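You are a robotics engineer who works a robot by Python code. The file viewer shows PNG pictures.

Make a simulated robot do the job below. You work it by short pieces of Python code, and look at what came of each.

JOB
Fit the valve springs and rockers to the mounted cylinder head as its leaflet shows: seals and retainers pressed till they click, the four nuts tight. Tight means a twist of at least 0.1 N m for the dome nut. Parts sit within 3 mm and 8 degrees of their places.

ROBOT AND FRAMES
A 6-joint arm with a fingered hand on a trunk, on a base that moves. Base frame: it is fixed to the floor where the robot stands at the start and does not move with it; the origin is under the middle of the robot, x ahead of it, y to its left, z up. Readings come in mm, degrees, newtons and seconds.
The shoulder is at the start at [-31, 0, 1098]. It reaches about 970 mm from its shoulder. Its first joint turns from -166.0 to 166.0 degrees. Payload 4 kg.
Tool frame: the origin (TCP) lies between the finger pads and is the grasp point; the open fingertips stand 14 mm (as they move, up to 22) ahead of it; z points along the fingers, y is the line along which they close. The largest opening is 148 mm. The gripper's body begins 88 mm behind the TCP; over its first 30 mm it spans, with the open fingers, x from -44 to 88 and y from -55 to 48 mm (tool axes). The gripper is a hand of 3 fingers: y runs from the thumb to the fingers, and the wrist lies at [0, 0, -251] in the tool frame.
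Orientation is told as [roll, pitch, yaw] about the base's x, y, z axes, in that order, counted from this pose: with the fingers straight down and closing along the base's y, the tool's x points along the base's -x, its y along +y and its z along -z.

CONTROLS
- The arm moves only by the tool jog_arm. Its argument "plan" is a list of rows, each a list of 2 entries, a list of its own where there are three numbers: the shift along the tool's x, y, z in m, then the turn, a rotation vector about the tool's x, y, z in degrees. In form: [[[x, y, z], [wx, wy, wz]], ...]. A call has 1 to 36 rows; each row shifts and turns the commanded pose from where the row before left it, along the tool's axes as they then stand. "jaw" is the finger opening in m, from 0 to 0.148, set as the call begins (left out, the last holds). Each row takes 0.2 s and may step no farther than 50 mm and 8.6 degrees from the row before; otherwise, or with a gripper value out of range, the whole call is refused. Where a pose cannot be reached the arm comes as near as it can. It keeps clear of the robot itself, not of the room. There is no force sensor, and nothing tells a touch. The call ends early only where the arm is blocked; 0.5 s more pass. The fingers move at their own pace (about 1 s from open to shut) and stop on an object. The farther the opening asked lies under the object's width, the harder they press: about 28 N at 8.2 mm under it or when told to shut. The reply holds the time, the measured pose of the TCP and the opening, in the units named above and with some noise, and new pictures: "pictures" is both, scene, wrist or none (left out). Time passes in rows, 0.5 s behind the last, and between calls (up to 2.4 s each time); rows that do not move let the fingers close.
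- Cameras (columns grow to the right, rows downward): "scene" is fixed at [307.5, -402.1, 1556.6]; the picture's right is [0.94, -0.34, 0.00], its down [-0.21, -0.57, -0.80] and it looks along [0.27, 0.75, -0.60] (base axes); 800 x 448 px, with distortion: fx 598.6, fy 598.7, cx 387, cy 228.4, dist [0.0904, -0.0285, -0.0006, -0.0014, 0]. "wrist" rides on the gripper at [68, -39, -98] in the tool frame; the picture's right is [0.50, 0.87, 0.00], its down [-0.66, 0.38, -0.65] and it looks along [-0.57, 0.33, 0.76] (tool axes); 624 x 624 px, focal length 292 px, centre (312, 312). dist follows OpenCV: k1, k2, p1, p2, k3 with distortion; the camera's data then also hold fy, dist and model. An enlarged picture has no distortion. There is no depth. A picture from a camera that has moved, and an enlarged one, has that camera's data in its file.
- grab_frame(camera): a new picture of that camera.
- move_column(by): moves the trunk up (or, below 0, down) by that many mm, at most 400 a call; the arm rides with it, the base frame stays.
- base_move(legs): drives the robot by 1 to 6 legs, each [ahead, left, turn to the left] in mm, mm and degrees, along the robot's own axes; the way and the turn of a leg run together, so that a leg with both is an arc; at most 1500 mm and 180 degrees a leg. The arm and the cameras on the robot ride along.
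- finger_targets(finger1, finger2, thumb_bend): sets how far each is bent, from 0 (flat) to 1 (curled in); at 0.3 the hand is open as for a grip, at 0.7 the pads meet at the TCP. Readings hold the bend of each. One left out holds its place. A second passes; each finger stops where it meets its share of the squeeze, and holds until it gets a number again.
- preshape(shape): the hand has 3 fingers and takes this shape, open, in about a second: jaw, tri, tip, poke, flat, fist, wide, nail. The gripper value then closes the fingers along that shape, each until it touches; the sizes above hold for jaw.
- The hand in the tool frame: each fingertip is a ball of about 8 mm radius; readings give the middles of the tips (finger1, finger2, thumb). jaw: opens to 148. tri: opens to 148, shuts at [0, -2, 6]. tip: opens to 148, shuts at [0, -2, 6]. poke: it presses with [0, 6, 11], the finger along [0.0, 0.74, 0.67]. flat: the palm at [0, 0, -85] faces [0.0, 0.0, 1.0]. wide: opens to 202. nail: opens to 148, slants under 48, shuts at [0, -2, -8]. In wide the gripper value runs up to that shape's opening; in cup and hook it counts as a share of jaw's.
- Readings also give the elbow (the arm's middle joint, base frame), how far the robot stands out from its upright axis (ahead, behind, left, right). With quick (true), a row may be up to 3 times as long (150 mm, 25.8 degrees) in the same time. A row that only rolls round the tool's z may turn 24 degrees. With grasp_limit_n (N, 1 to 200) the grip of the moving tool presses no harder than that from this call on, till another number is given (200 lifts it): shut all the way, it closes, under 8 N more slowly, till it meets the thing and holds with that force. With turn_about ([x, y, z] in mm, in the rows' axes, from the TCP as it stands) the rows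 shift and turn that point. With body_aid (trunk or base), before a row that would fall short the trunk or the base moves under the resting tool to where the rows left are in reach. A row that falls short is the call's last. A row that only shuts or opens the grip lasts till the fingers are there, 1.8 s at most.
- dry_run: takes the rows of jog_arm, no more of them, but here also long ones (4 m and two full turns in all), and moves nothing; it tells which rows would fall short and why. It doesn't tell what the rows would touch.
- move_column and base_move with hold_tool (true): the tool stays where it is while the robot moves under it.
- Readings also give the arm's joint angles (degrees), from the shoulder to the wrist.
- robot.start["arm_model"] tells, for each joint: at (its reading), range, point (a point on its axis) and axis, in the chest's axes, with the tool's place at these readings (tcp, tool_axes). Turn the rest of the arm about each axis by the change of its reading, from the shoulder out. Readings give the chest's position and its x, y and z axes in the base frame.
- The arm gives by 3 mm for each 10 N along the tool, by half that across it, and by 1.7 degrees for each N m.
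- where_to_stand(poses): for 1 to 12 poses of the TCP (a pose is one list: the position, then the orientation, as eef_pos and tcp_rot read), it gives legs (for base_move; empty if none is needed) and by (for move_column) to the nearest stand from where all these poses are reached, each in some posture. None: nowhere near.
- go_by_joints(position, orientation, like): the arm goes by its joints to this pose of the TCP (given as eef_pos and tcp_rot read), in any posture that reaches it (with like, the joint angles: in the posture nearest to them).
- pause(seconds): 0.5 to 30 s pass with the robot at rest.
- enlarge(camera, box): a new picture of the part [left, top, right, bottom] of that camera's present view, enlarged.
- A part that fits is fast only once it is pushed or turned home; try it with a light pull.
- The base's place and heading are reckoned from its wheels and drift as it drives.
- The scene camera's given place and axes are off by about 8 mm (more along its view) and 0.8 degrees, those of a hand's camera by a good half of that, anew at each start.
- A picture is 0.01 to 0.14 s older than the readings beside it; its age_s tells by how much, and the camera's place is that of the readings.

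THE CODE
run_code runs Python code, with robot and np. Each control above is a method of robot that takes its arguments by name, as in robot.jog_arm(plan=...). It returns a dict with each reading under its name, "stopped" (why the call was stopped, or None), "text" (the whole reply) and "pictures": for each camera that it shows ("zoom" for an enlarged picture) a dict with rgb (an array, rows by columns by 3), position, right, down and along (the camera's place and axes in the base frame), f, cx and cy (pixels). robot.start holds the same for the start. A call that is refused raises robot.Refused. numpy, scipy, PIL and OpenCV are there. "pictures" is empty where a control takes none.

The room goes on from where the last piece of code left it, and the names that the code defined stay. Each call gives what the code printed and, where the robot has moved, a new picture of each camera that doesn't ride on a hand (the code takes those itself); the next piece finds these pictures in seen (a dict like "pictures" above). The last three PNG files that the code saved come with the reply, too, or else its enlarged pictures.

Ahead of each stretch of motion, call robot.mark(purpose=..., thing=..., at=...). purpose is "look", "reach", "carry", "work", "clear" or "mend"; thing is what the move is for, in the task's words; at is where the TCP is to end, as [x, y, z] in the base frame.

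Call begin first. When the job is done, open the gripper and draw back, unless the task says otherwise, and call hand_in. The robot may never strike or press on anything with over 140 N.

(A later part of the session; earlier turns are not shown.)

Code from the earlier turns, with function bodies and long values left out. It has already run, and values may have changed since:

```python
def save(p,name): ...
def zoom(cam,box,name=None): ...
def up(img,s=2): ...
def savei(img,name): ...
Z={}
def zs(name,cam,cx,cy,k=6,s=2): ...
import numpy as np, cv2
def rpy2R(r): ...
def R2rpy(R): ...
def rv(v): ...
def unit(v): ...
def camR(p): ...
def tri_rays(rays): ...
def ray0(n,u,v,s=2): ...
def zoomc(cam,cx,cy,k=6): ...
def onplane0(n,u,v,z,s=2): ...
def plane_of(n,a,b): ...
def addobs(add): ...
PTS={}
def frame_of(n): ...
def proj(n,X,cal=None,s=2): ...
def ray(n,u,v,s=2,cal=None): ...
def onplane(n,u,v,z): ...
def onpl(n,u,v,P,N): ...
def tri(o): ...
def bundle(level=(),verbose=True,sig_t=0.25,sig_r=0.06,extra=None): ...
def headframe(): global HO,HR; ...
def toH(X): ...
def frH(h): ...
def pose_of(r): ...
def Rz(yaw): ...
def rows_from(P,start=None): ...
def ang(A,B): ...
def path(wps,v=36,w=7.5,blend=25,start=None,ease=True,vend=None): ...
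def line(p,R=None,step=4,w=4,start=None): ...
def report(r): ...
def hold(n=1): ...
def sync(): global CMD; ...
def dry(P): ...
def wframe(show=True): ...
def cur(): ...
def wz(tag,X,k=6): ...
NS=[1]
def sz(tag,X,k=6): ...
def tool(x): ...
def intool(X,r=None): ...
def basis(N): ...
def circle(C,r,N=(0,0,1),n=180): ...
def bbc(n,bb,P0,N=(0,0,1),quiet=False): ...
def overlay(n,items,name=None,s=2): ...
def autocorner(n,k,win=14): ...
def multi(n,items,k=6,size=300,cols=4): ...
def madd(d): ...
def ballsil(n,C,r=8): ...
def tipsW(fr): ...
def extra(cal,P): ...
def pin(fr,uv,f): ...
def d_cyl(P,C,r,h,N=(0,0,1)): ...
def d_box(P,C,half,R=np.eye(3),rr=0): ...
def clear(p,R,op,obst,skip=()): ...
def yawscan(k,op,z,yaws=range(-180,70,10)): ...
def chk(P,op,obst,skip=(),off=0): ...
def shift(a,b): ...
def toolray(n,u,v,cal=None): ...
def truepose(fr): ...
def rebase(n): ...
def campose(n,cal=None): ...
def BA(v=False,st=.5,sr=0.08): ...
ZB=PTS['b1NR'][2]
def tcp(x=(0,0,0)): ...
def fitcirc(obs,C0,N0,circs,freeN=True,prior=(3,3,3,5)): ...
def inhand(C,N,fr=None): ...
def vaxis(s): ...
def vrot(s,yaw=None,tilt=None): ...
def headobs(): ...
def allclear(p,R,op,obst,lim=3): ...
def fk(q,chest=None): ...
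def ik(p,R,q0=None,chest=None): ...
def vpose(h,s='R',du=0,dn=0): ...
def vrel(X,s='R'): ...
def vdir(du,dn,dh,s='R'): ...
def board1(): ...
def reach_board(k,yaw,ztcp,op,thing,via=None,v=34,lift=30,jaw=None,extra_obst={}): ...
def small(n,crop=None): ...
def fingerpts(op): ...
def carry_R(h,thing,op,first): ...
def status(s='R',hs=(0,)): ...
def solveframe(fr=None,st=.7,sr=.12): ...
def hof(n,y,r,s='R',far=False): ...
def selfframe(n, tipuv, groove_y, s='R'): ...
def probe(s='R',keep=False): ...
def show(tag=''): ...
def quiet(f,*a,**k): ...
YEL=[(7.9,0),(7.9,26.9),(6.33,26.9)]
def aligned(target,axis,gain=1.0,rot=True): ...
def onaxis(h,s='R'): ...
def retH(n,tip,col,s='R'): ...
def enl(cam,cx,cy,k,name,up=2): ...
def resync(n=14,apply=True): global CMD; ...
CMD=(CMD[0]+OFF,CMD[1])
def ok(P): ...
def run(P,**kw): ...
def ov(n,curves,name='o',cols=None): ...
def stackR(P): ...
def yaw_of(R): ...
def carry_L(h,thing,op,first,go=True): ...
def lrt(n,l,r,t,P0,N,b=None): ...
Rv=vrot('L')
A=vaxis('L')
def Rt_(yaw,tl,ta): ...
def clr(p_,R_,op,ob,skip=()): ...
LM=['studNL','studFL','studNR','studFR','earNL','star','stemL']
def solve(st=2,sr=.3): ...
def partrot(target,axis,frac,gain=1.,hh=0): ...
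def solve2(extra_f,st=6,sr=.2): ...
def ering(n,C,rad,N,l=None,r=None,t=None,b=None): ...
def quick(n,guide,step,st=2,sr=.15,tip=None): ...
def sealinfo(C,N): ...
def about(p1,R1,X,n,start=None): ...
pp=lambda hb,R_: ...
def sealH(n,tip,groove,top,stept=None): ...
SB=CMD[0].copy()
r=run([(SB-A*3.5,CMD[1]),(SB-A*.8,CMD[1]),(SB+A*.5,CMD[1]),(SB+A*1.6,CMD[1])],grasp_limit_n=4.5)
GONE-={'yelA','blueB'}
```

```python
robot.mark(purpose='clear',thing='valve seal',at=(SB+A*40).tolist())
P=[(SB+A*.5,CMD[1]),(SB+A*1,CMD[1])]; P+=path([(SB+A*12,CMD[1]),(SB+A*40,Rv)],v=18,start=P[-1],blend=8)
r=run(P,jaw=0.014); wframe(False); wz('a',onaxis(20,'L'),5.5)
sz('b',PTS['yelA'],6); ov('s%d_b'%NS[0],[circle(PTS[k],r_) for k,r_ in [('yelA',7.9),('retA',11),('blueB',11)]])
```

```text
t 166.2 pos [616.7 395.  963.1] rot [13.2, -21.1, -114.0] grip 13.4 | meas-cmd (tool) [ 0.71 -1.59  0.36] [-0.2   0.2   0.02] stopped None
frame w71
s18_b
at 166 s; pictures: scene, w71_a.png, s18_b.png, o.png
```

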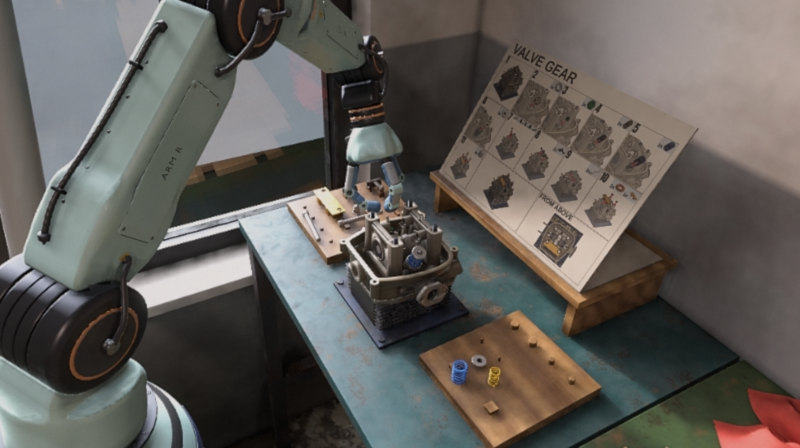

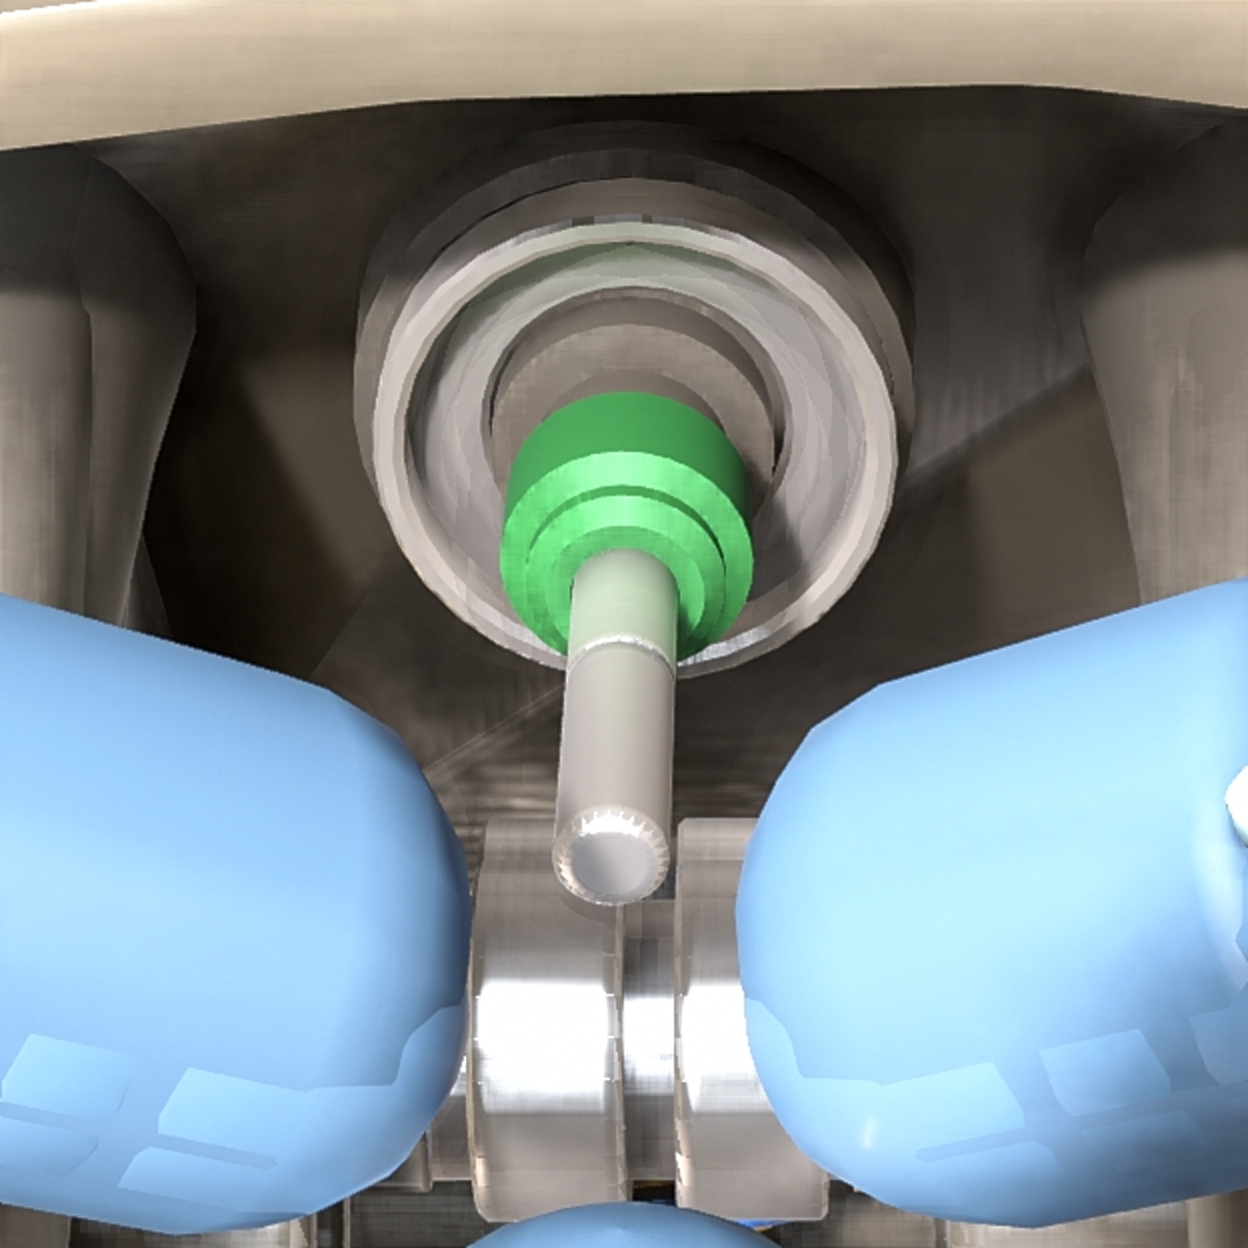

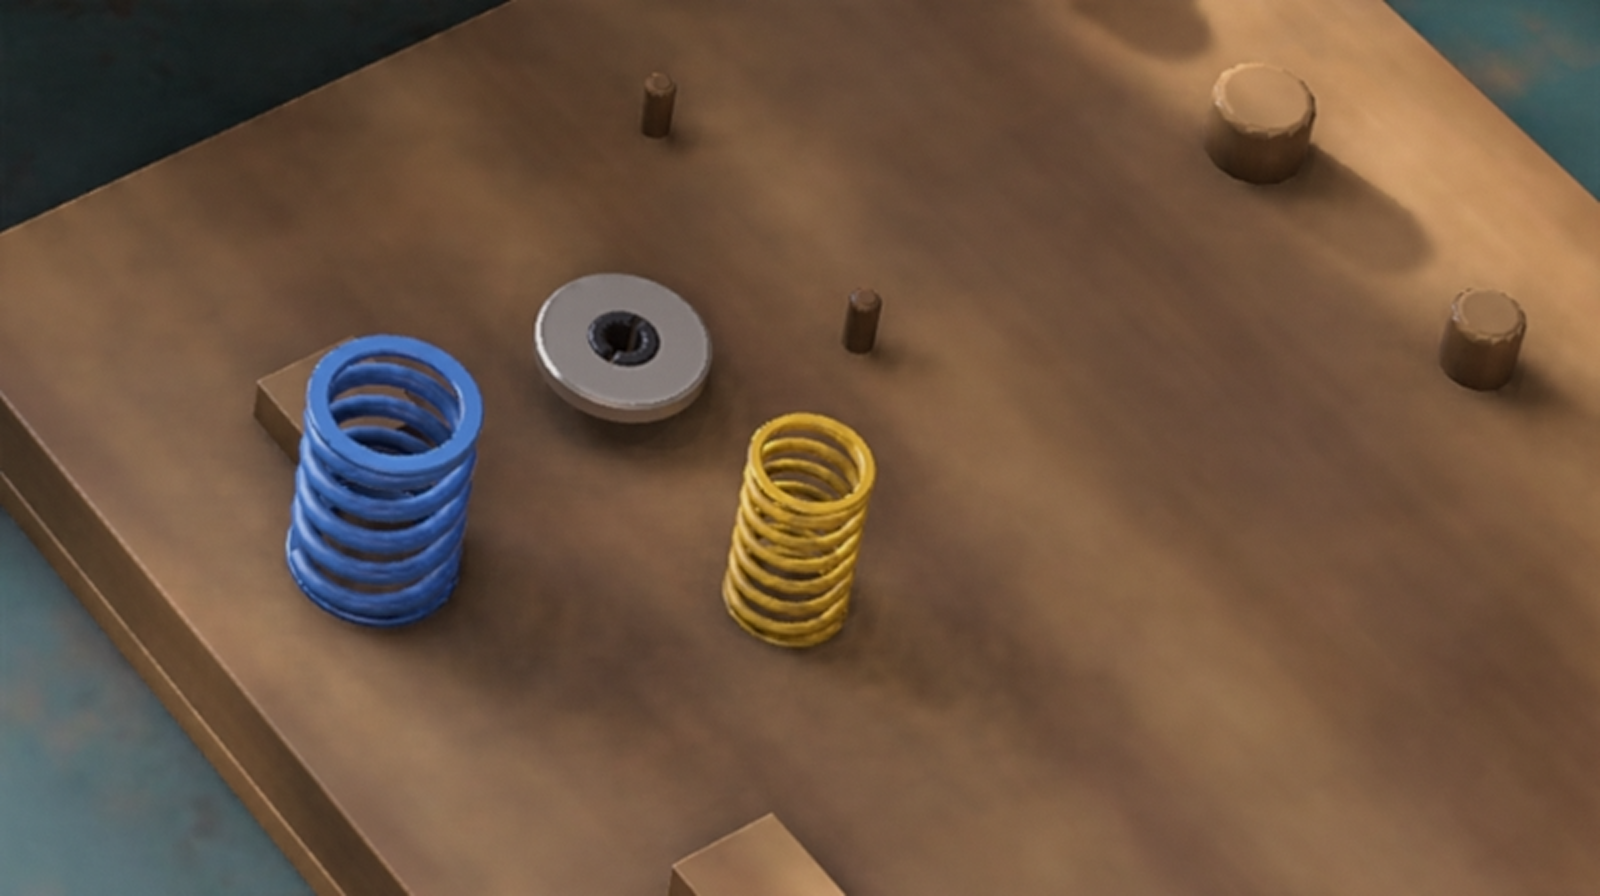

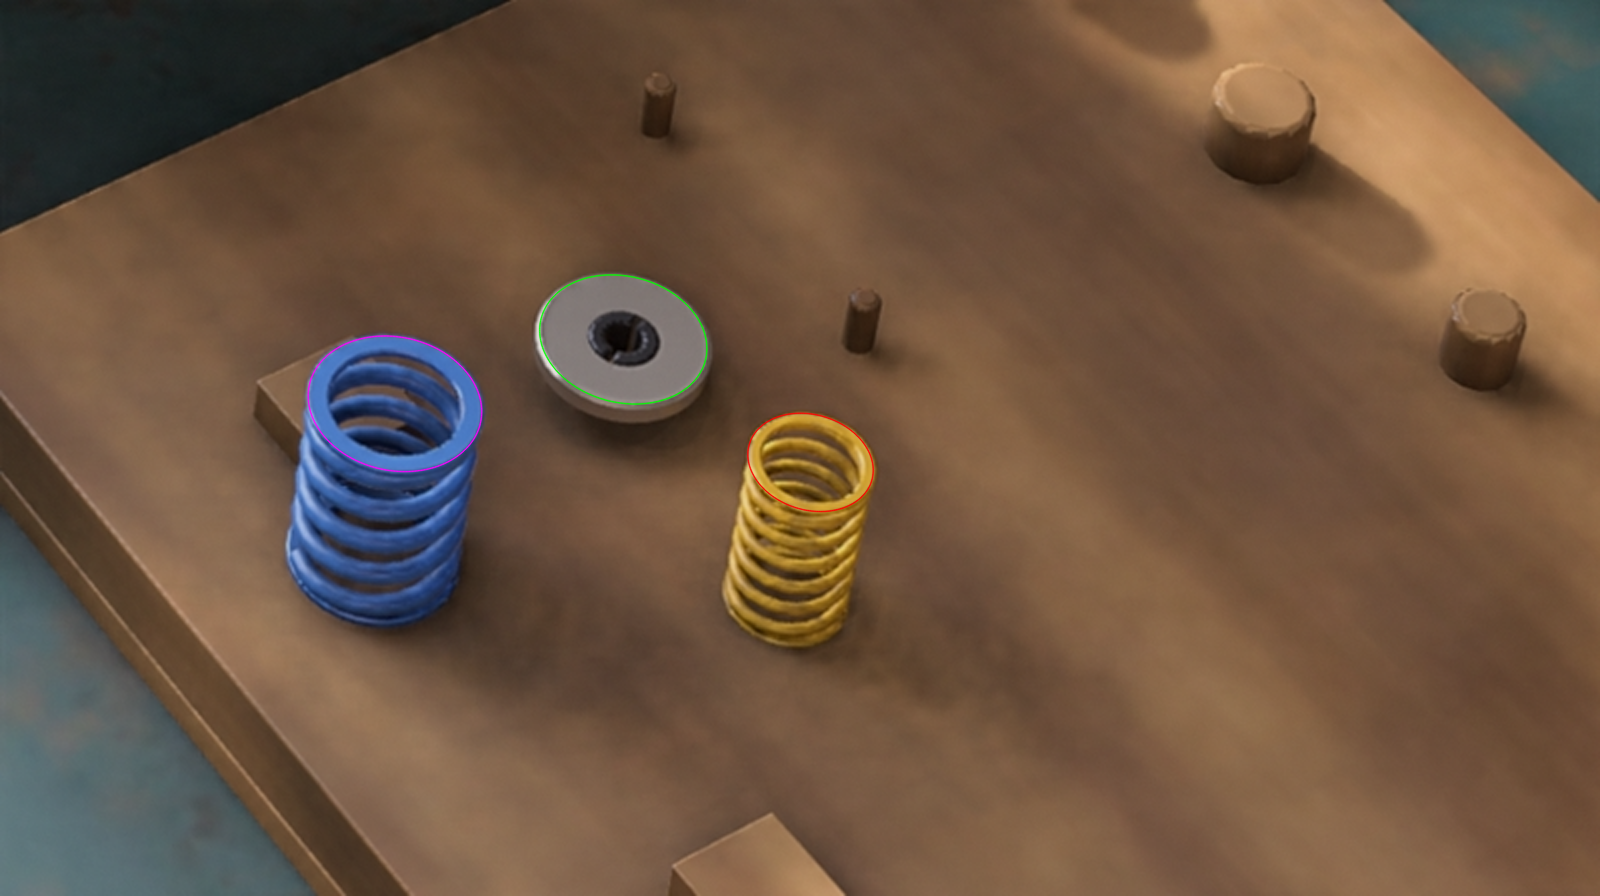

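```python
def stackL(P): return d_cyl(P,PTS['padL'],11.6,38.2,vaxis('L'))
EB=np.array([-1.0,-1.0,0.6])
def to_board(k,yaw,ztcp,op,thing):
    g=np.array([PTS[k][0],PTS[k][1],ztcp])-EB; R=Rz(yaw); y0=-111.6; yy=lambda f:y0+(yaw-y0)*f
    wp=[(CMD[0]+A*22+[2,-6,6],vrot('L',yy(.05)-8.44,23)),(np.array([628,355,1010.]),vrot('L',yy(.25)-8.44,15)),(np.array([652,250,1006.]),vrot('L',yy(.6)-8.44,5)),(g+[0,6,62],R),(g+[0,0,16],R)]
    P=path(wp,v=38,blend=22); P+=line(g,R,step=5.4,start=P[-1])
    w=chk(P,op,{**headobs(),**board1(),'stackR':stackR},[k],off=EB)
    if w<1.5: raise RuntimeError('close')
    robot.mark(purpose='reach',thing=thing,at=g.tolist())
    r=run(P,jaw=op/1000); print(r['fingertips']); wframe(False); return g
g=to_board('yelA',-82,ZB+12.5,26,'inner spring')
wz('a',PTS['yelA']-[0,0,12],4); ov(cur()+'_a',[circle(PTS['yelA'],7.9),circle(PTS['yelA']-[0,0,26.9],7.9)])
```

```text
rows 16 least clearance (7.8, 'retA:f0.0', 15)
t 169.8 pos [690.   96.3 831.5] rot [0.1, -0.1, -82.2] grip 24.9 | meas-cmd (tool) [0.64 0.64 0.01] [-0.1 -0.1  0.2] stopped None
[[17.5, 10.2, -8.1], [-18.0, 10.3, -8.3], [0.5, -20.4, -8.6]]
frame w72
at 170 s; pictures: scene, w72_a.png, o.png
```

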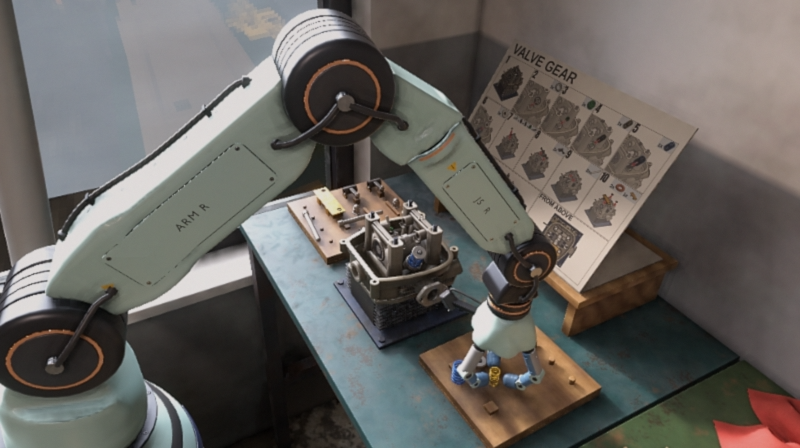

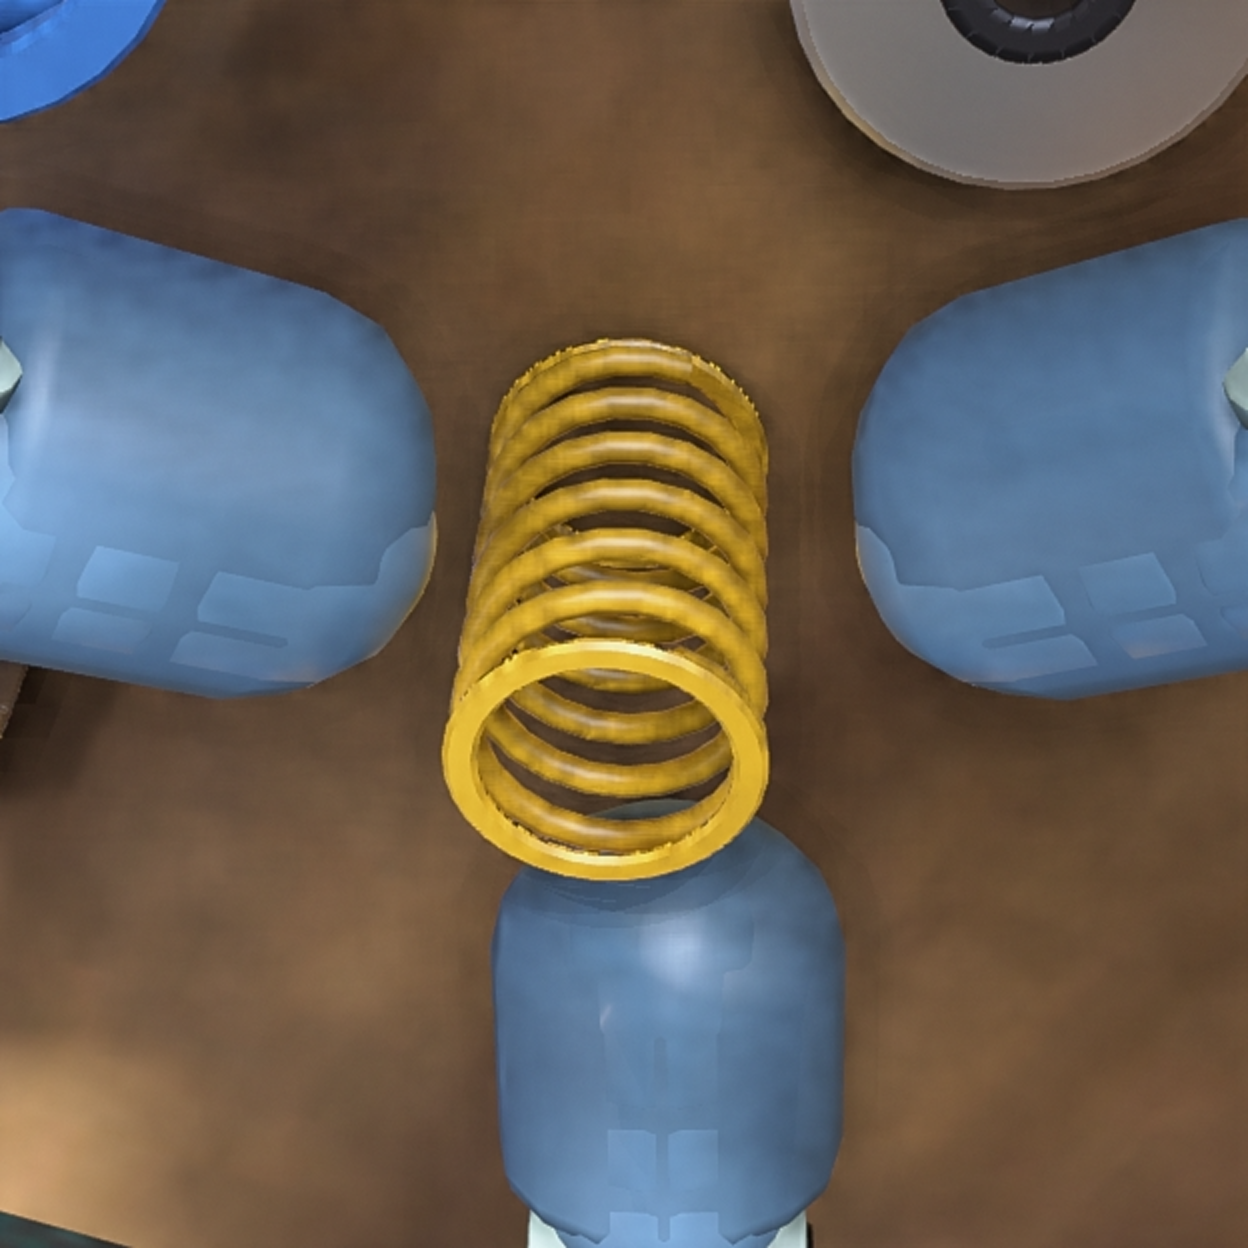

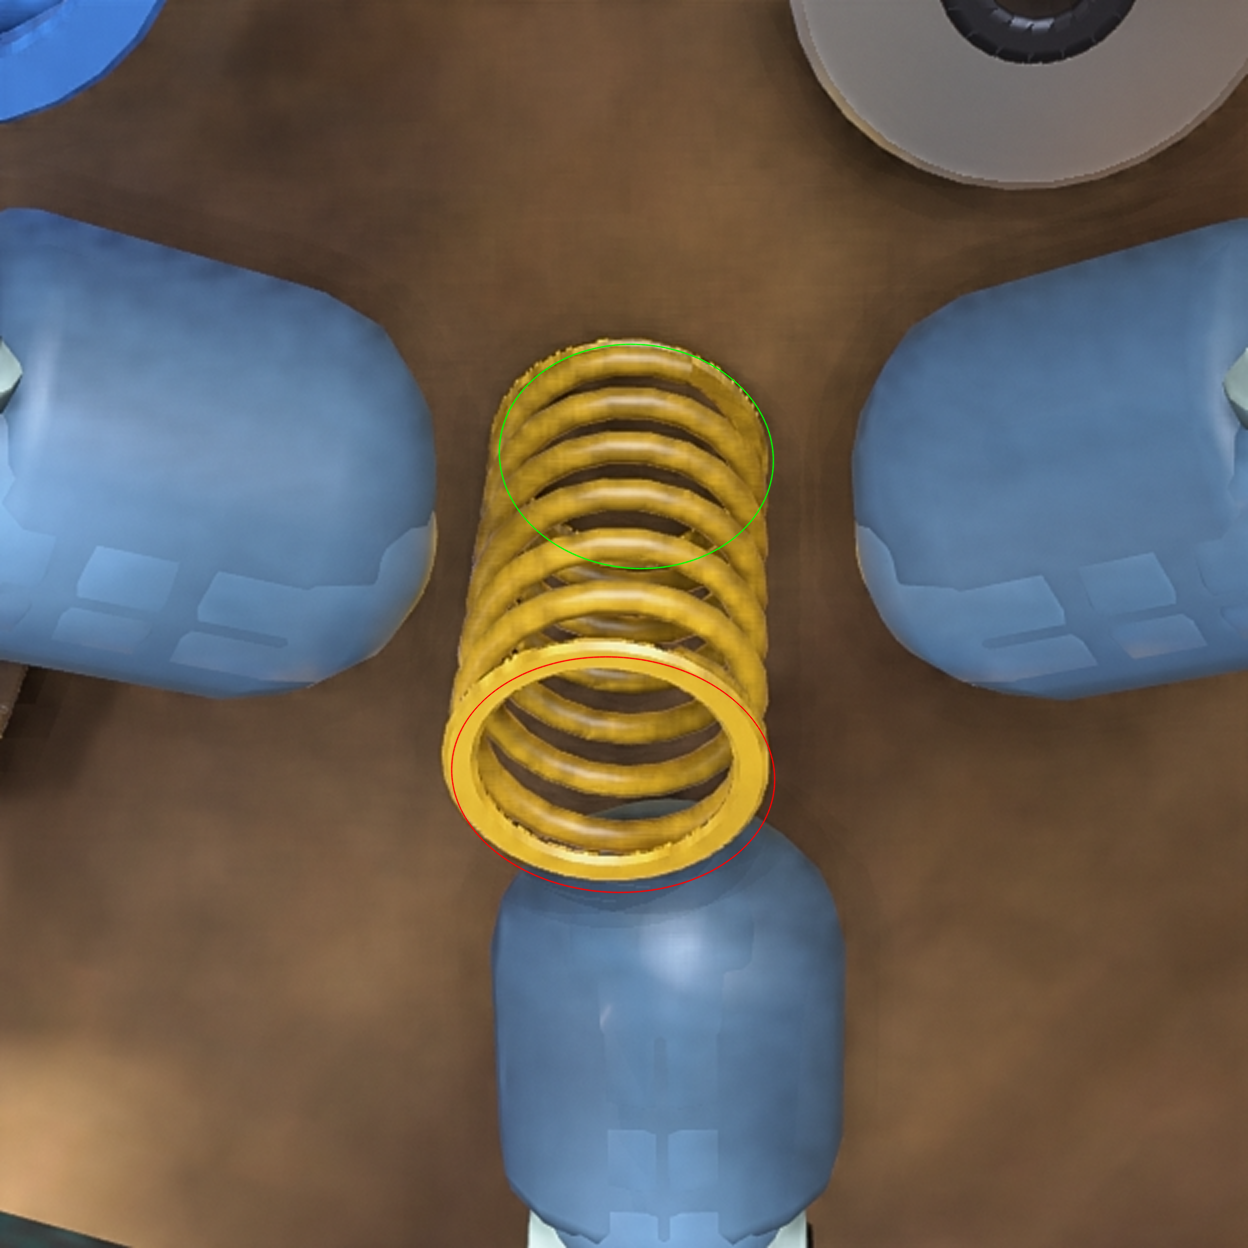

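```python
r=run([(CMD[0]+[-.8,-.2,0],CMD[1])],jaw=0.0,grasp_limit_n=5); print(r['fingertips'])
assert 8<r['grip_width']<20
GONE|={'yelA'}; HC=np.array([-.8,.3,12.6]); HN=np.array([0,0,-1.])
EL=vdir(-1.1,.3,-.3,'L')
def carry_L(h,thing,op,hhome):
    g=vpose(h,'L')-EL; y0=yaw_of(CMD[1]); y1=-111.6; yy=lambda f:y0+(y1-y0)*f-8.44; top=1002+HC[2]; c=CMD[0]
    P=line(c+[0,0,16],CMD[1],step=8)
    wp=[(c+[0,4,55],CMD[1]),(np.array([652,255,top-2]),vrot('L',yy(.45),6)),(np.array([625,372,top+4]),vrot('L',yy(.9),20)),(g+A*14,Rv),(g+A*5,Rv)]
    P+=path(wp,v=37,blend=22,start=P[-1]); P+=line(g,Rv,step=5,start=P[-1])
    w=chk(P,op,{**headobs(),**board1(),'stackR':stackR})
    print('part lowest over head %.1f'%min([(p+R@HC)[2] for p,R in P if 270<(p+R@HC)[1]<380]))
    if w<2: raise RuntimeError('close')
    robot.mark(purpose='carry',thing=thing,at=vpose(hhome,'L').tolist())
    r=run(P); print(r['fingertips']); wframe(False)
carry_L(43,'inner spring',12,3.5)
wz('a',onaxis(42,'L'),4); multi('wrist',[(k,PTS[k]) for k in LM])
```

```text
t 171.1 pos [688.8  94.8 832.1] rot [0.1, -0.1, -82.2] grip 14.1 | meas-cmd (tool) [-0.59  0.06 -0.59] [-0.1 -0.1  0.2] stopped None
[[12.2, 5.4, -9.0], [-13.4, 7.2, -8.1], [-0.2, -15.4, -9.2]]
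rows 16 least clearance (9.2, 'blueB:f2.1', 0)
part lowest over head 999.1
t 174.6 pos [616.4 395.5 966.9] rot [13.0, -21.2, -114.0] grip 14.0 | meas-cmd (tool) [-0.69 -2.22  1.54] [-0.   0.1 -0. ] stopped None
[[10.8, 5.5, -8.3], [-12.8, 6.0, -9.3], [-0.2, -15.4, -9.2]]
frame w73
at 175 s; pictures: scene, w73_a.png, multi.png
```

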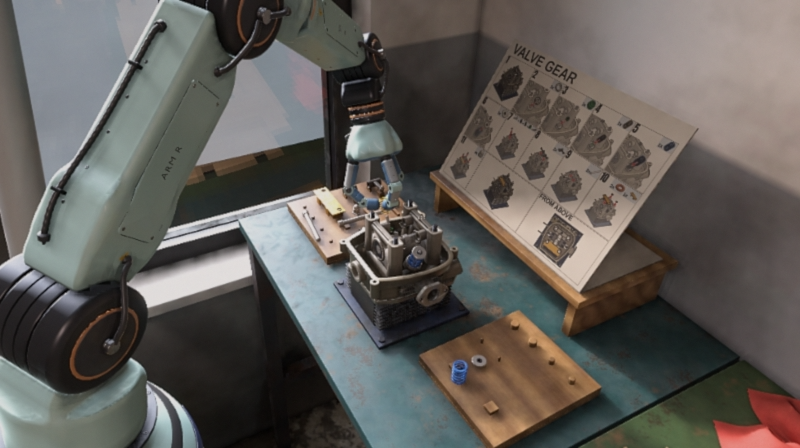

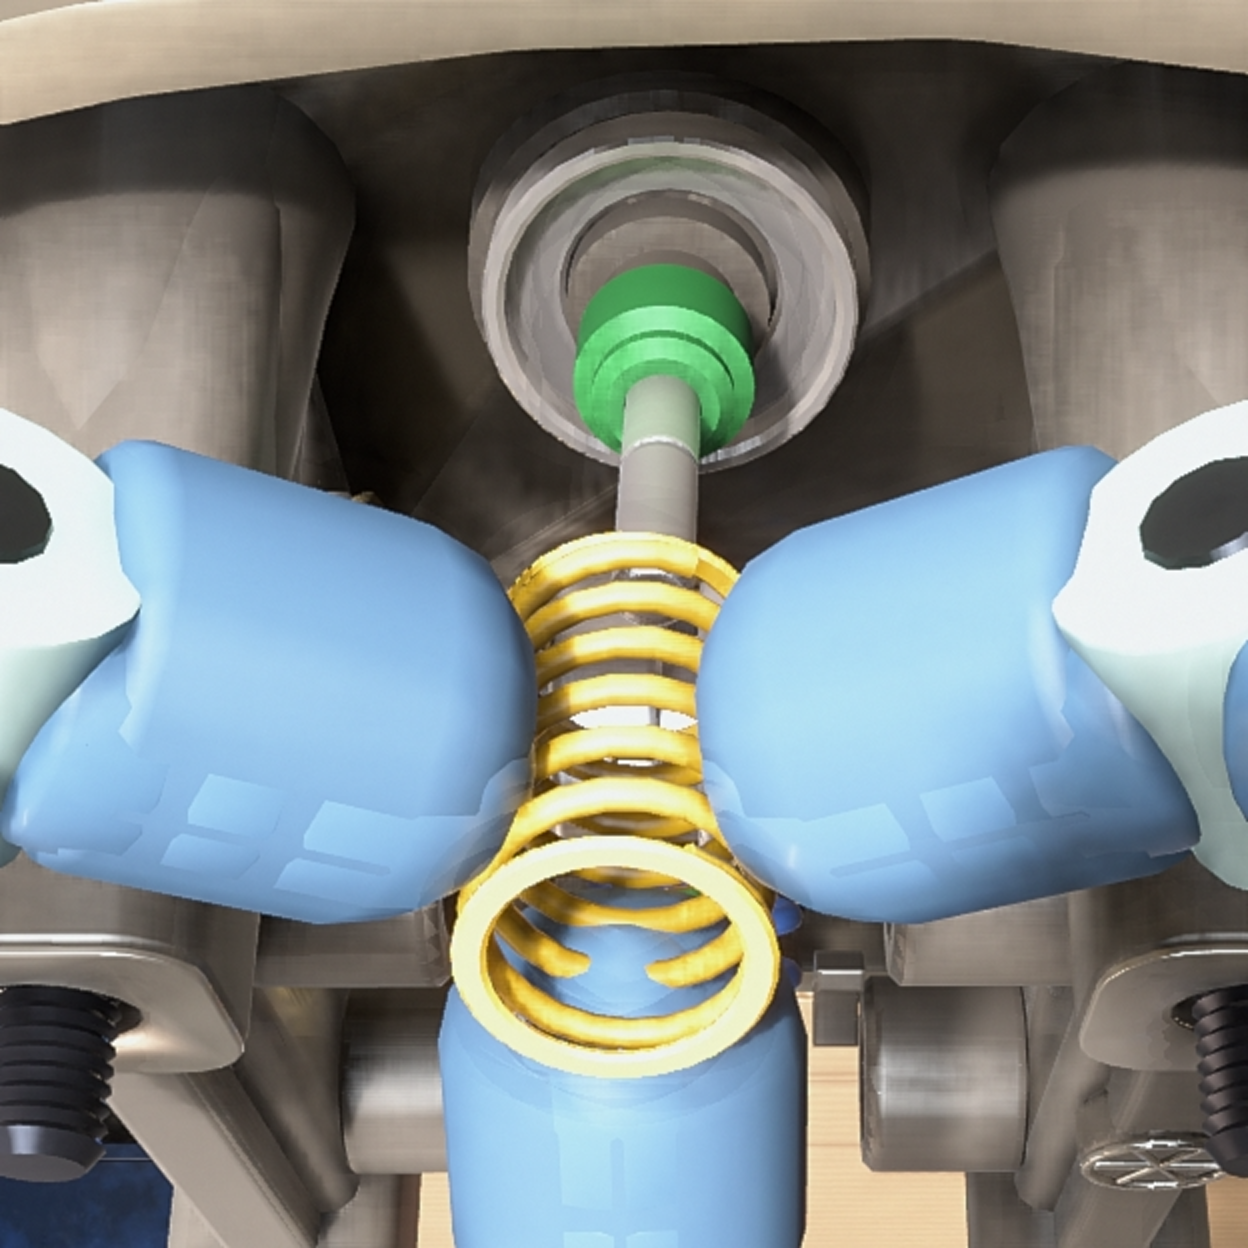

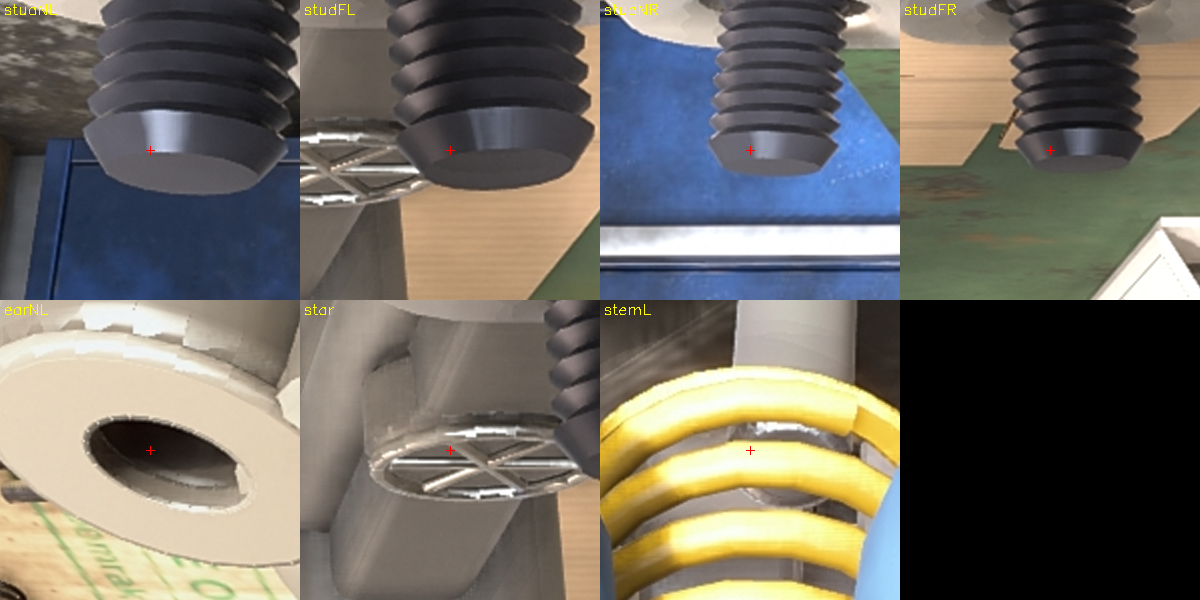

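```python
madd({'studNL':(184,172),'studFL':(496,169),'studNR':(773,168),'studFR':(1079,164),'star':(486,464),'earNL':(170,464)})
n='w73_a'
solve2(lambda:ering(n,PTS['stepL'],7.08,A,567,770,219),st=3)
pt,Rt=truepose(cur()); print('true-cmd',vrel(PTS['padL']+pt-CMD[0],'L'))
C,N=fitcirc([(n,0,(632,532)),(n,0,(560,546)),(n,0,(510,590)),(n,0,(700,546)),(n,0,(738,573)),(n,1,(612,839)),(n,1,(451,955)),(n,1,(778,965)),(n,1,(615,1077)),(n,1,(500,1042)),(n,1,(735,1040)),(n,2,(612,867)),(n,2,(484,955)),(n,2,(745,965))],pt+Rt@HC,-Rt[:,2],YEL,prior=(3,3,1,5))
HC,HN=inhand(C,N); print('foot',vrel(C,'L'),'top',vrel(C+N*26.9,'L'))
ov(n,[circle(C+N*h,r_,N) for r_,h in YEL]+[circle(onaxis(13.5,'L'),6.14,A)])
pa,Ra=partrot(onaxis(17,'L'),A,.9,gain=.85)
P=path([(pa+A*16,Ra),(pa+A*5,Ra)],v=12,blend=5); P+=line(pa,Ra,step=5,start=P[-1])
r=run(P); wframe(False); wz('a',onaxis(22,'L'),4.5); multi('wrist',[(k,PTS[k]) for k in LM])
```

```text
w73 [ 0.02 -0.15  0.02 -1.68 -0.91 -1.04] res [ 1. -1. -1.  1.  1.  0.  1. -1.  0. -1. -1.  0.  1. -1.  2.]
true-cmd [-1.62  0.16 -1.22]
res px [-1.  0.  0.  1.  0.  1.  1.  2. -1.  1. -1. -2.  1.  1.] sd [0.16 0.07 0.22 0.21 0.18]
in hand [-1.24 -0.14 11.23] axis [ 0.02 -0.   -1.  ] tilt 1.0
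foot [-1.09  0.03 43.45] top [-1.02 -0.42 70.34]
t 175.9 pos [620.1 384.4 945. ] rot [13.0, -20.7, -113.9] grip 14.0 | meas-cmd (tool) [-0.99 -0.59 -0.38] [-0.34 -0.2   0.02] stopped None
frame w74
at 176 s; pictures: scene, o.png, w74_a.png, multi.png
```

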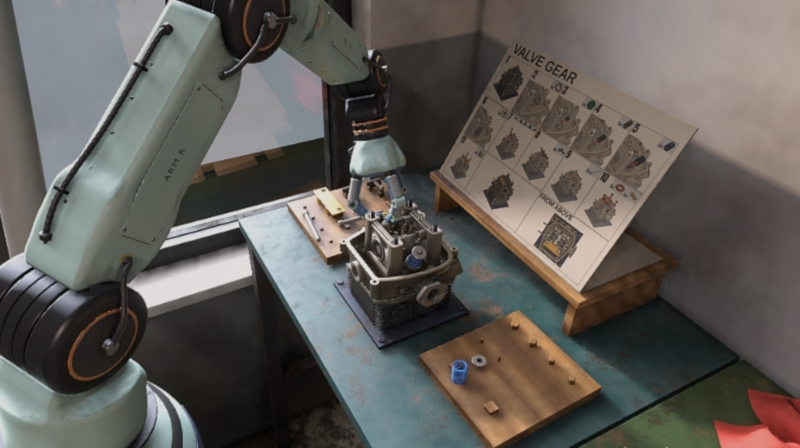

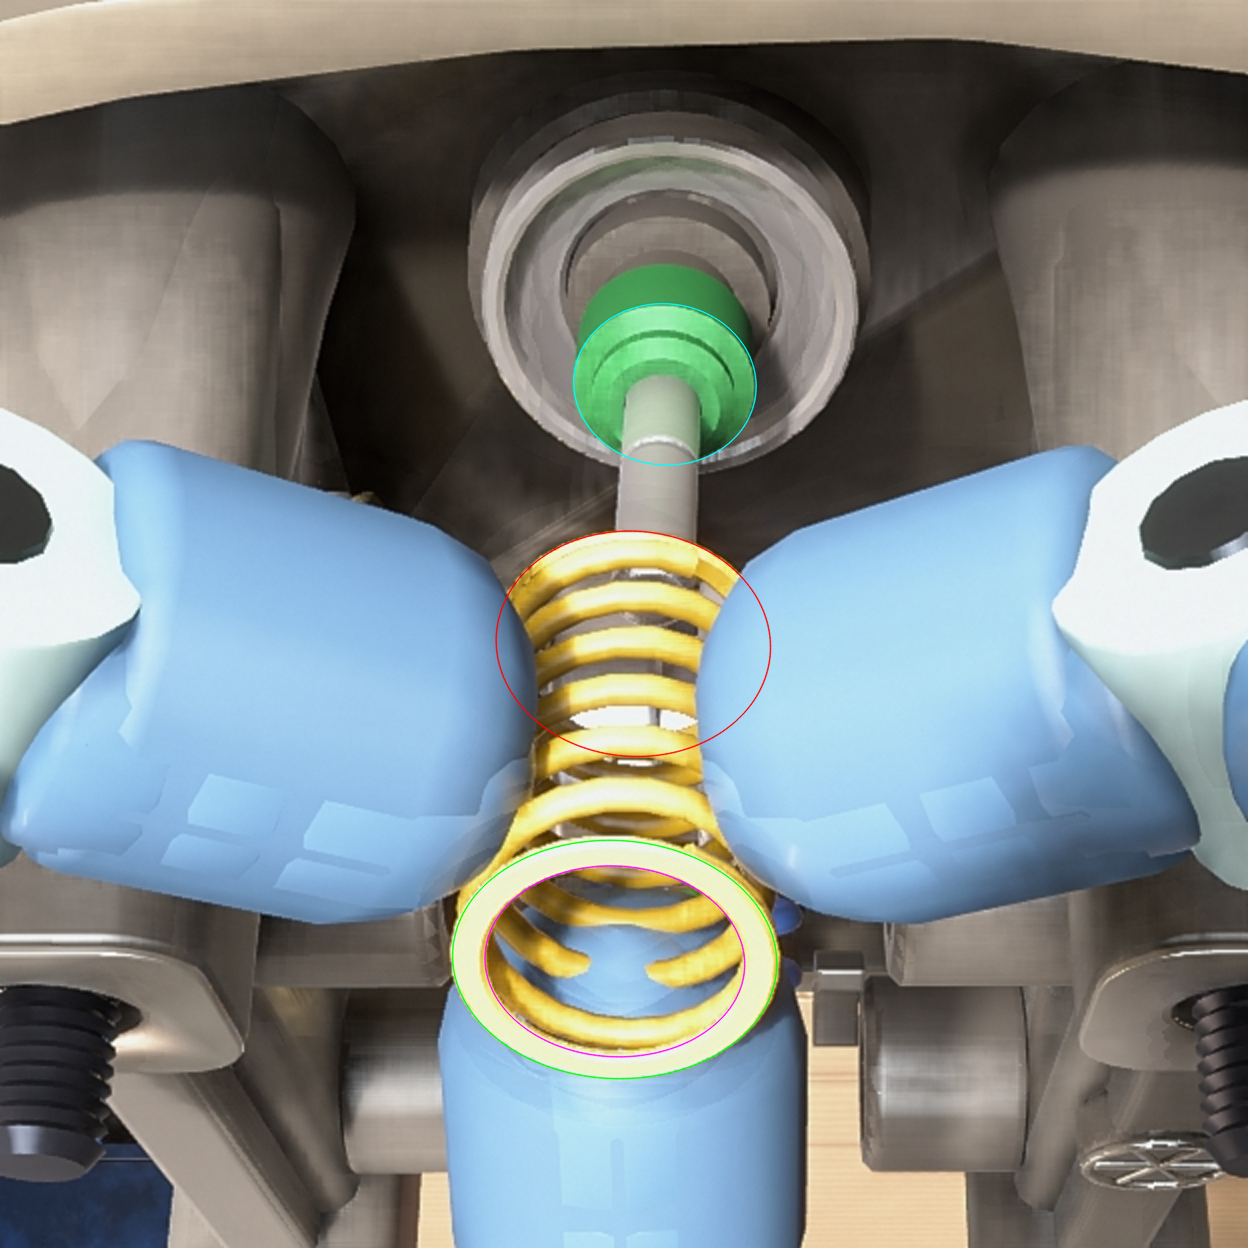

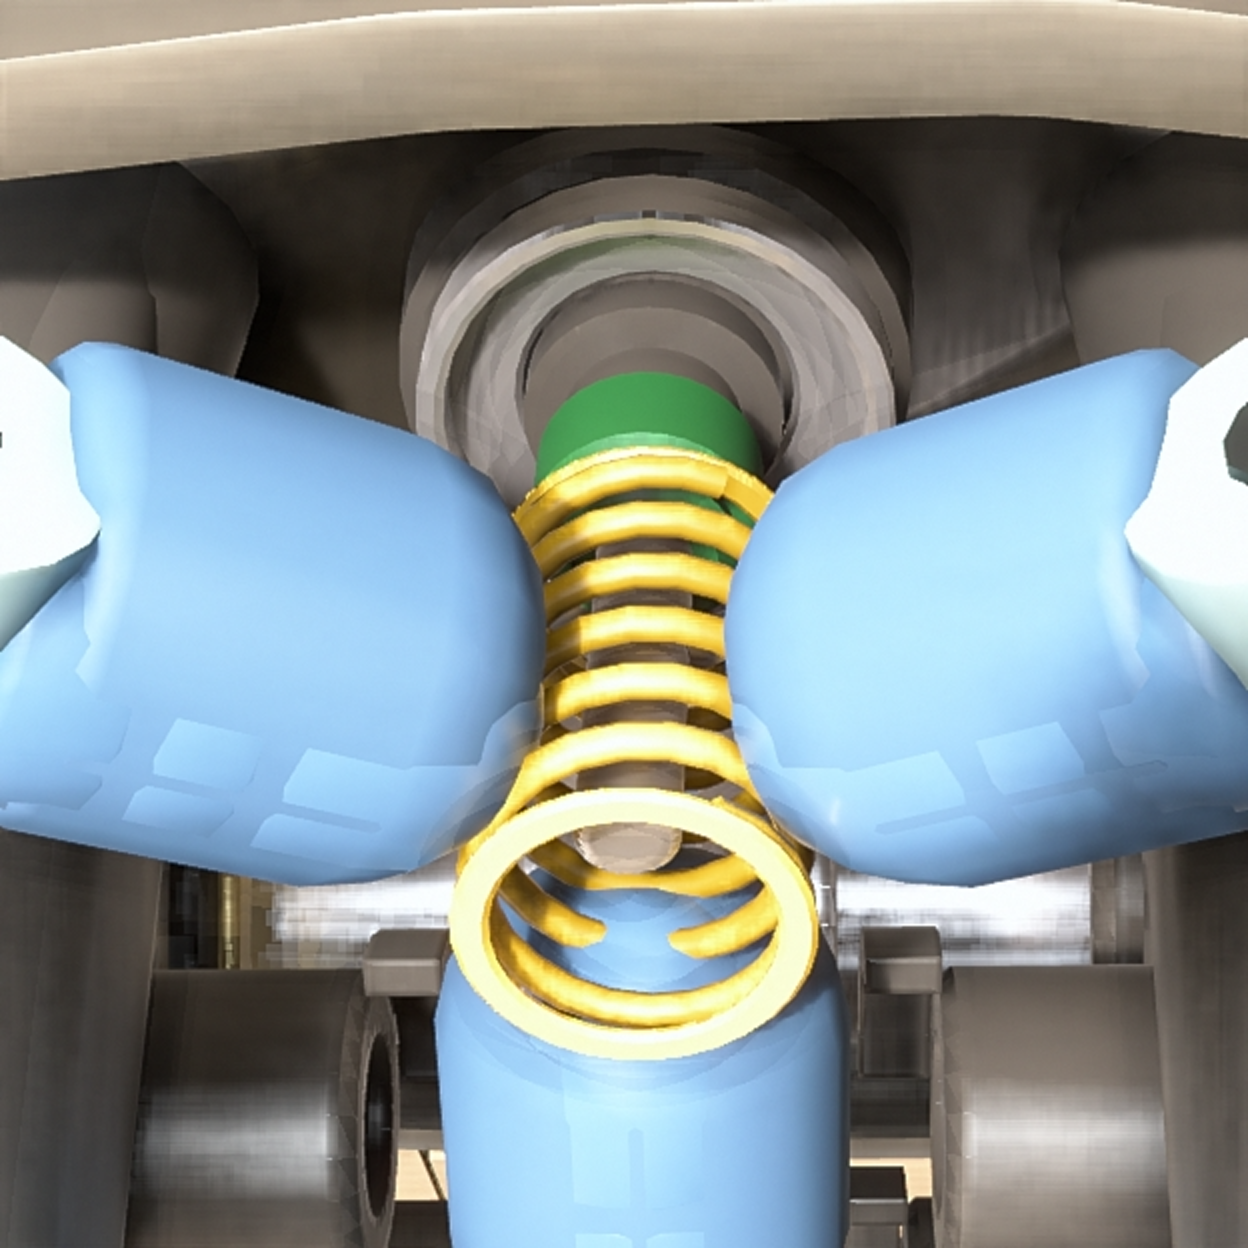

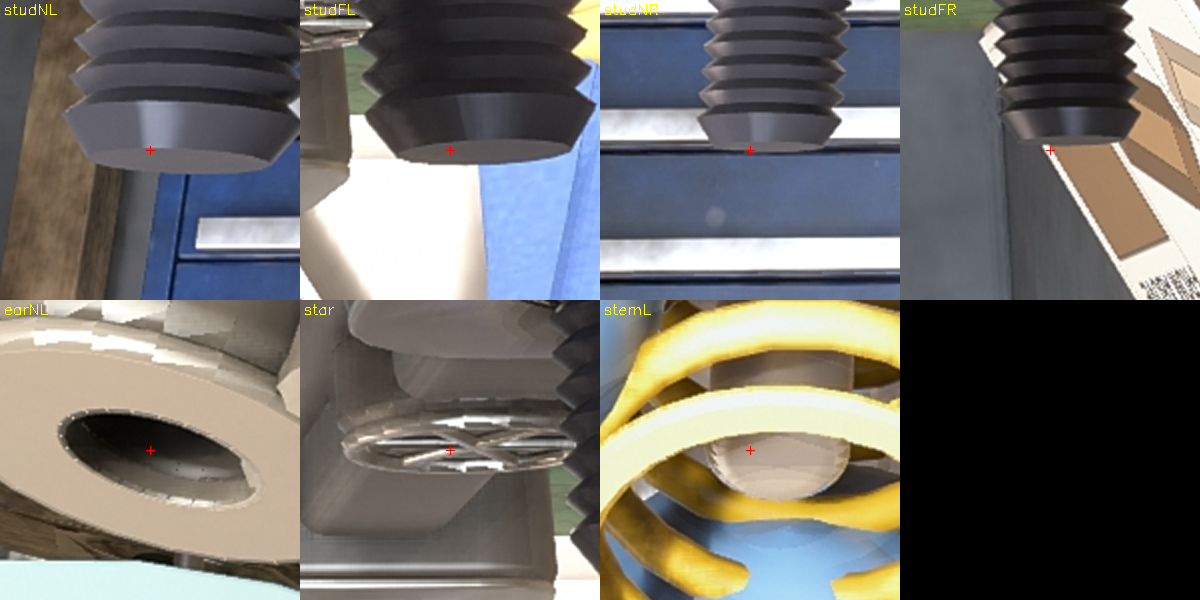

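```python
madd({'studNL':(182,160),'studFL':(481,152),'studNR':(769,146),'studFR':(1069,140),'star':(471,445),'earNL':(159,458)})
n='w74_a'
solve2(lambda:ering(n,PTS['stepL'],7.08,A,523,781,318),st=3)
pt,Rt=truepose(cur()); print('true-cmd',vrel(PTS['padL']+pt-CMD[0],'L'))
C,N=fitcirc([(n,0,(650,446)),(n,0,(570,462)),(n,0,(515,514)),(n,0,(730,461)),(n,0,(772,492)),(n,1,(632,789)),(n,1,(450,918)),(n,1,(818,928)),(n,1,(635,1059)),(n,2,(632,821)),(n,2,(487,918)),(n,2,(780,928))],pt+Rt@HC,Rt@HN,YEL,prior=(3,3,.3,2))
HC,HN=inhand(C,N); f_=vrel(C,'L'); print('foot',f_,'top',vrel(C+N*26.9,'L'))
assert np.hypot(*f_[:2])<1
c=CMD[0]-vdir(f_[0],f_[1],0,'L')*.8
print(allclear(pt-A*(f_[2]-3.5),Rt,14,headobs()))
r=run(line(c-A*(f_[2]-8.5),CMD[1],step=2.3)); print(r['fingertips']); wframe(False); wz('a',onaxis(18,'L'),4.5)
```

```text
w74 [-0.34 -0.32  0.06 -1.3  -0.01 -0.97] res [-0.  0. -2.  1. -1.  1. -0. -1.  1.  1.  0. -0.  3.  1. -4.]
true-cmd [-0.9   0.08 -0.32]
res px [-2.  1. -0.  1. -0.  1.  1.  2. -1. -2.  1. -0.] sd [0.13 0.06 0.2  0.17 0.16]
in hand [-1.14 -0.13 11.11] axis [ 0.02 -0.01 -1.  ] tilt 1.2
foot [ 0.5  -0.03 17.84] top [ 0.45 -0.37 44.74]
['cradleFL:f1.0 1.6', 'rim:f2.0 1.2']
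t 177.1 pos [620.4 379.2 935. ] rot [13.0, -20.7, -113.9] grip 14.1 | meas-cmd (tool) [-1.47 -0.4   1.53] [-0.34 -0.2   0.02] stopped None
[[10.8, 5.5, -8.3], [-12.8, 6.0, -9.3], [-0.2, -15.4, -9.2]]
frame w75
at 177 s; pictures: scene, w75_a.png
```

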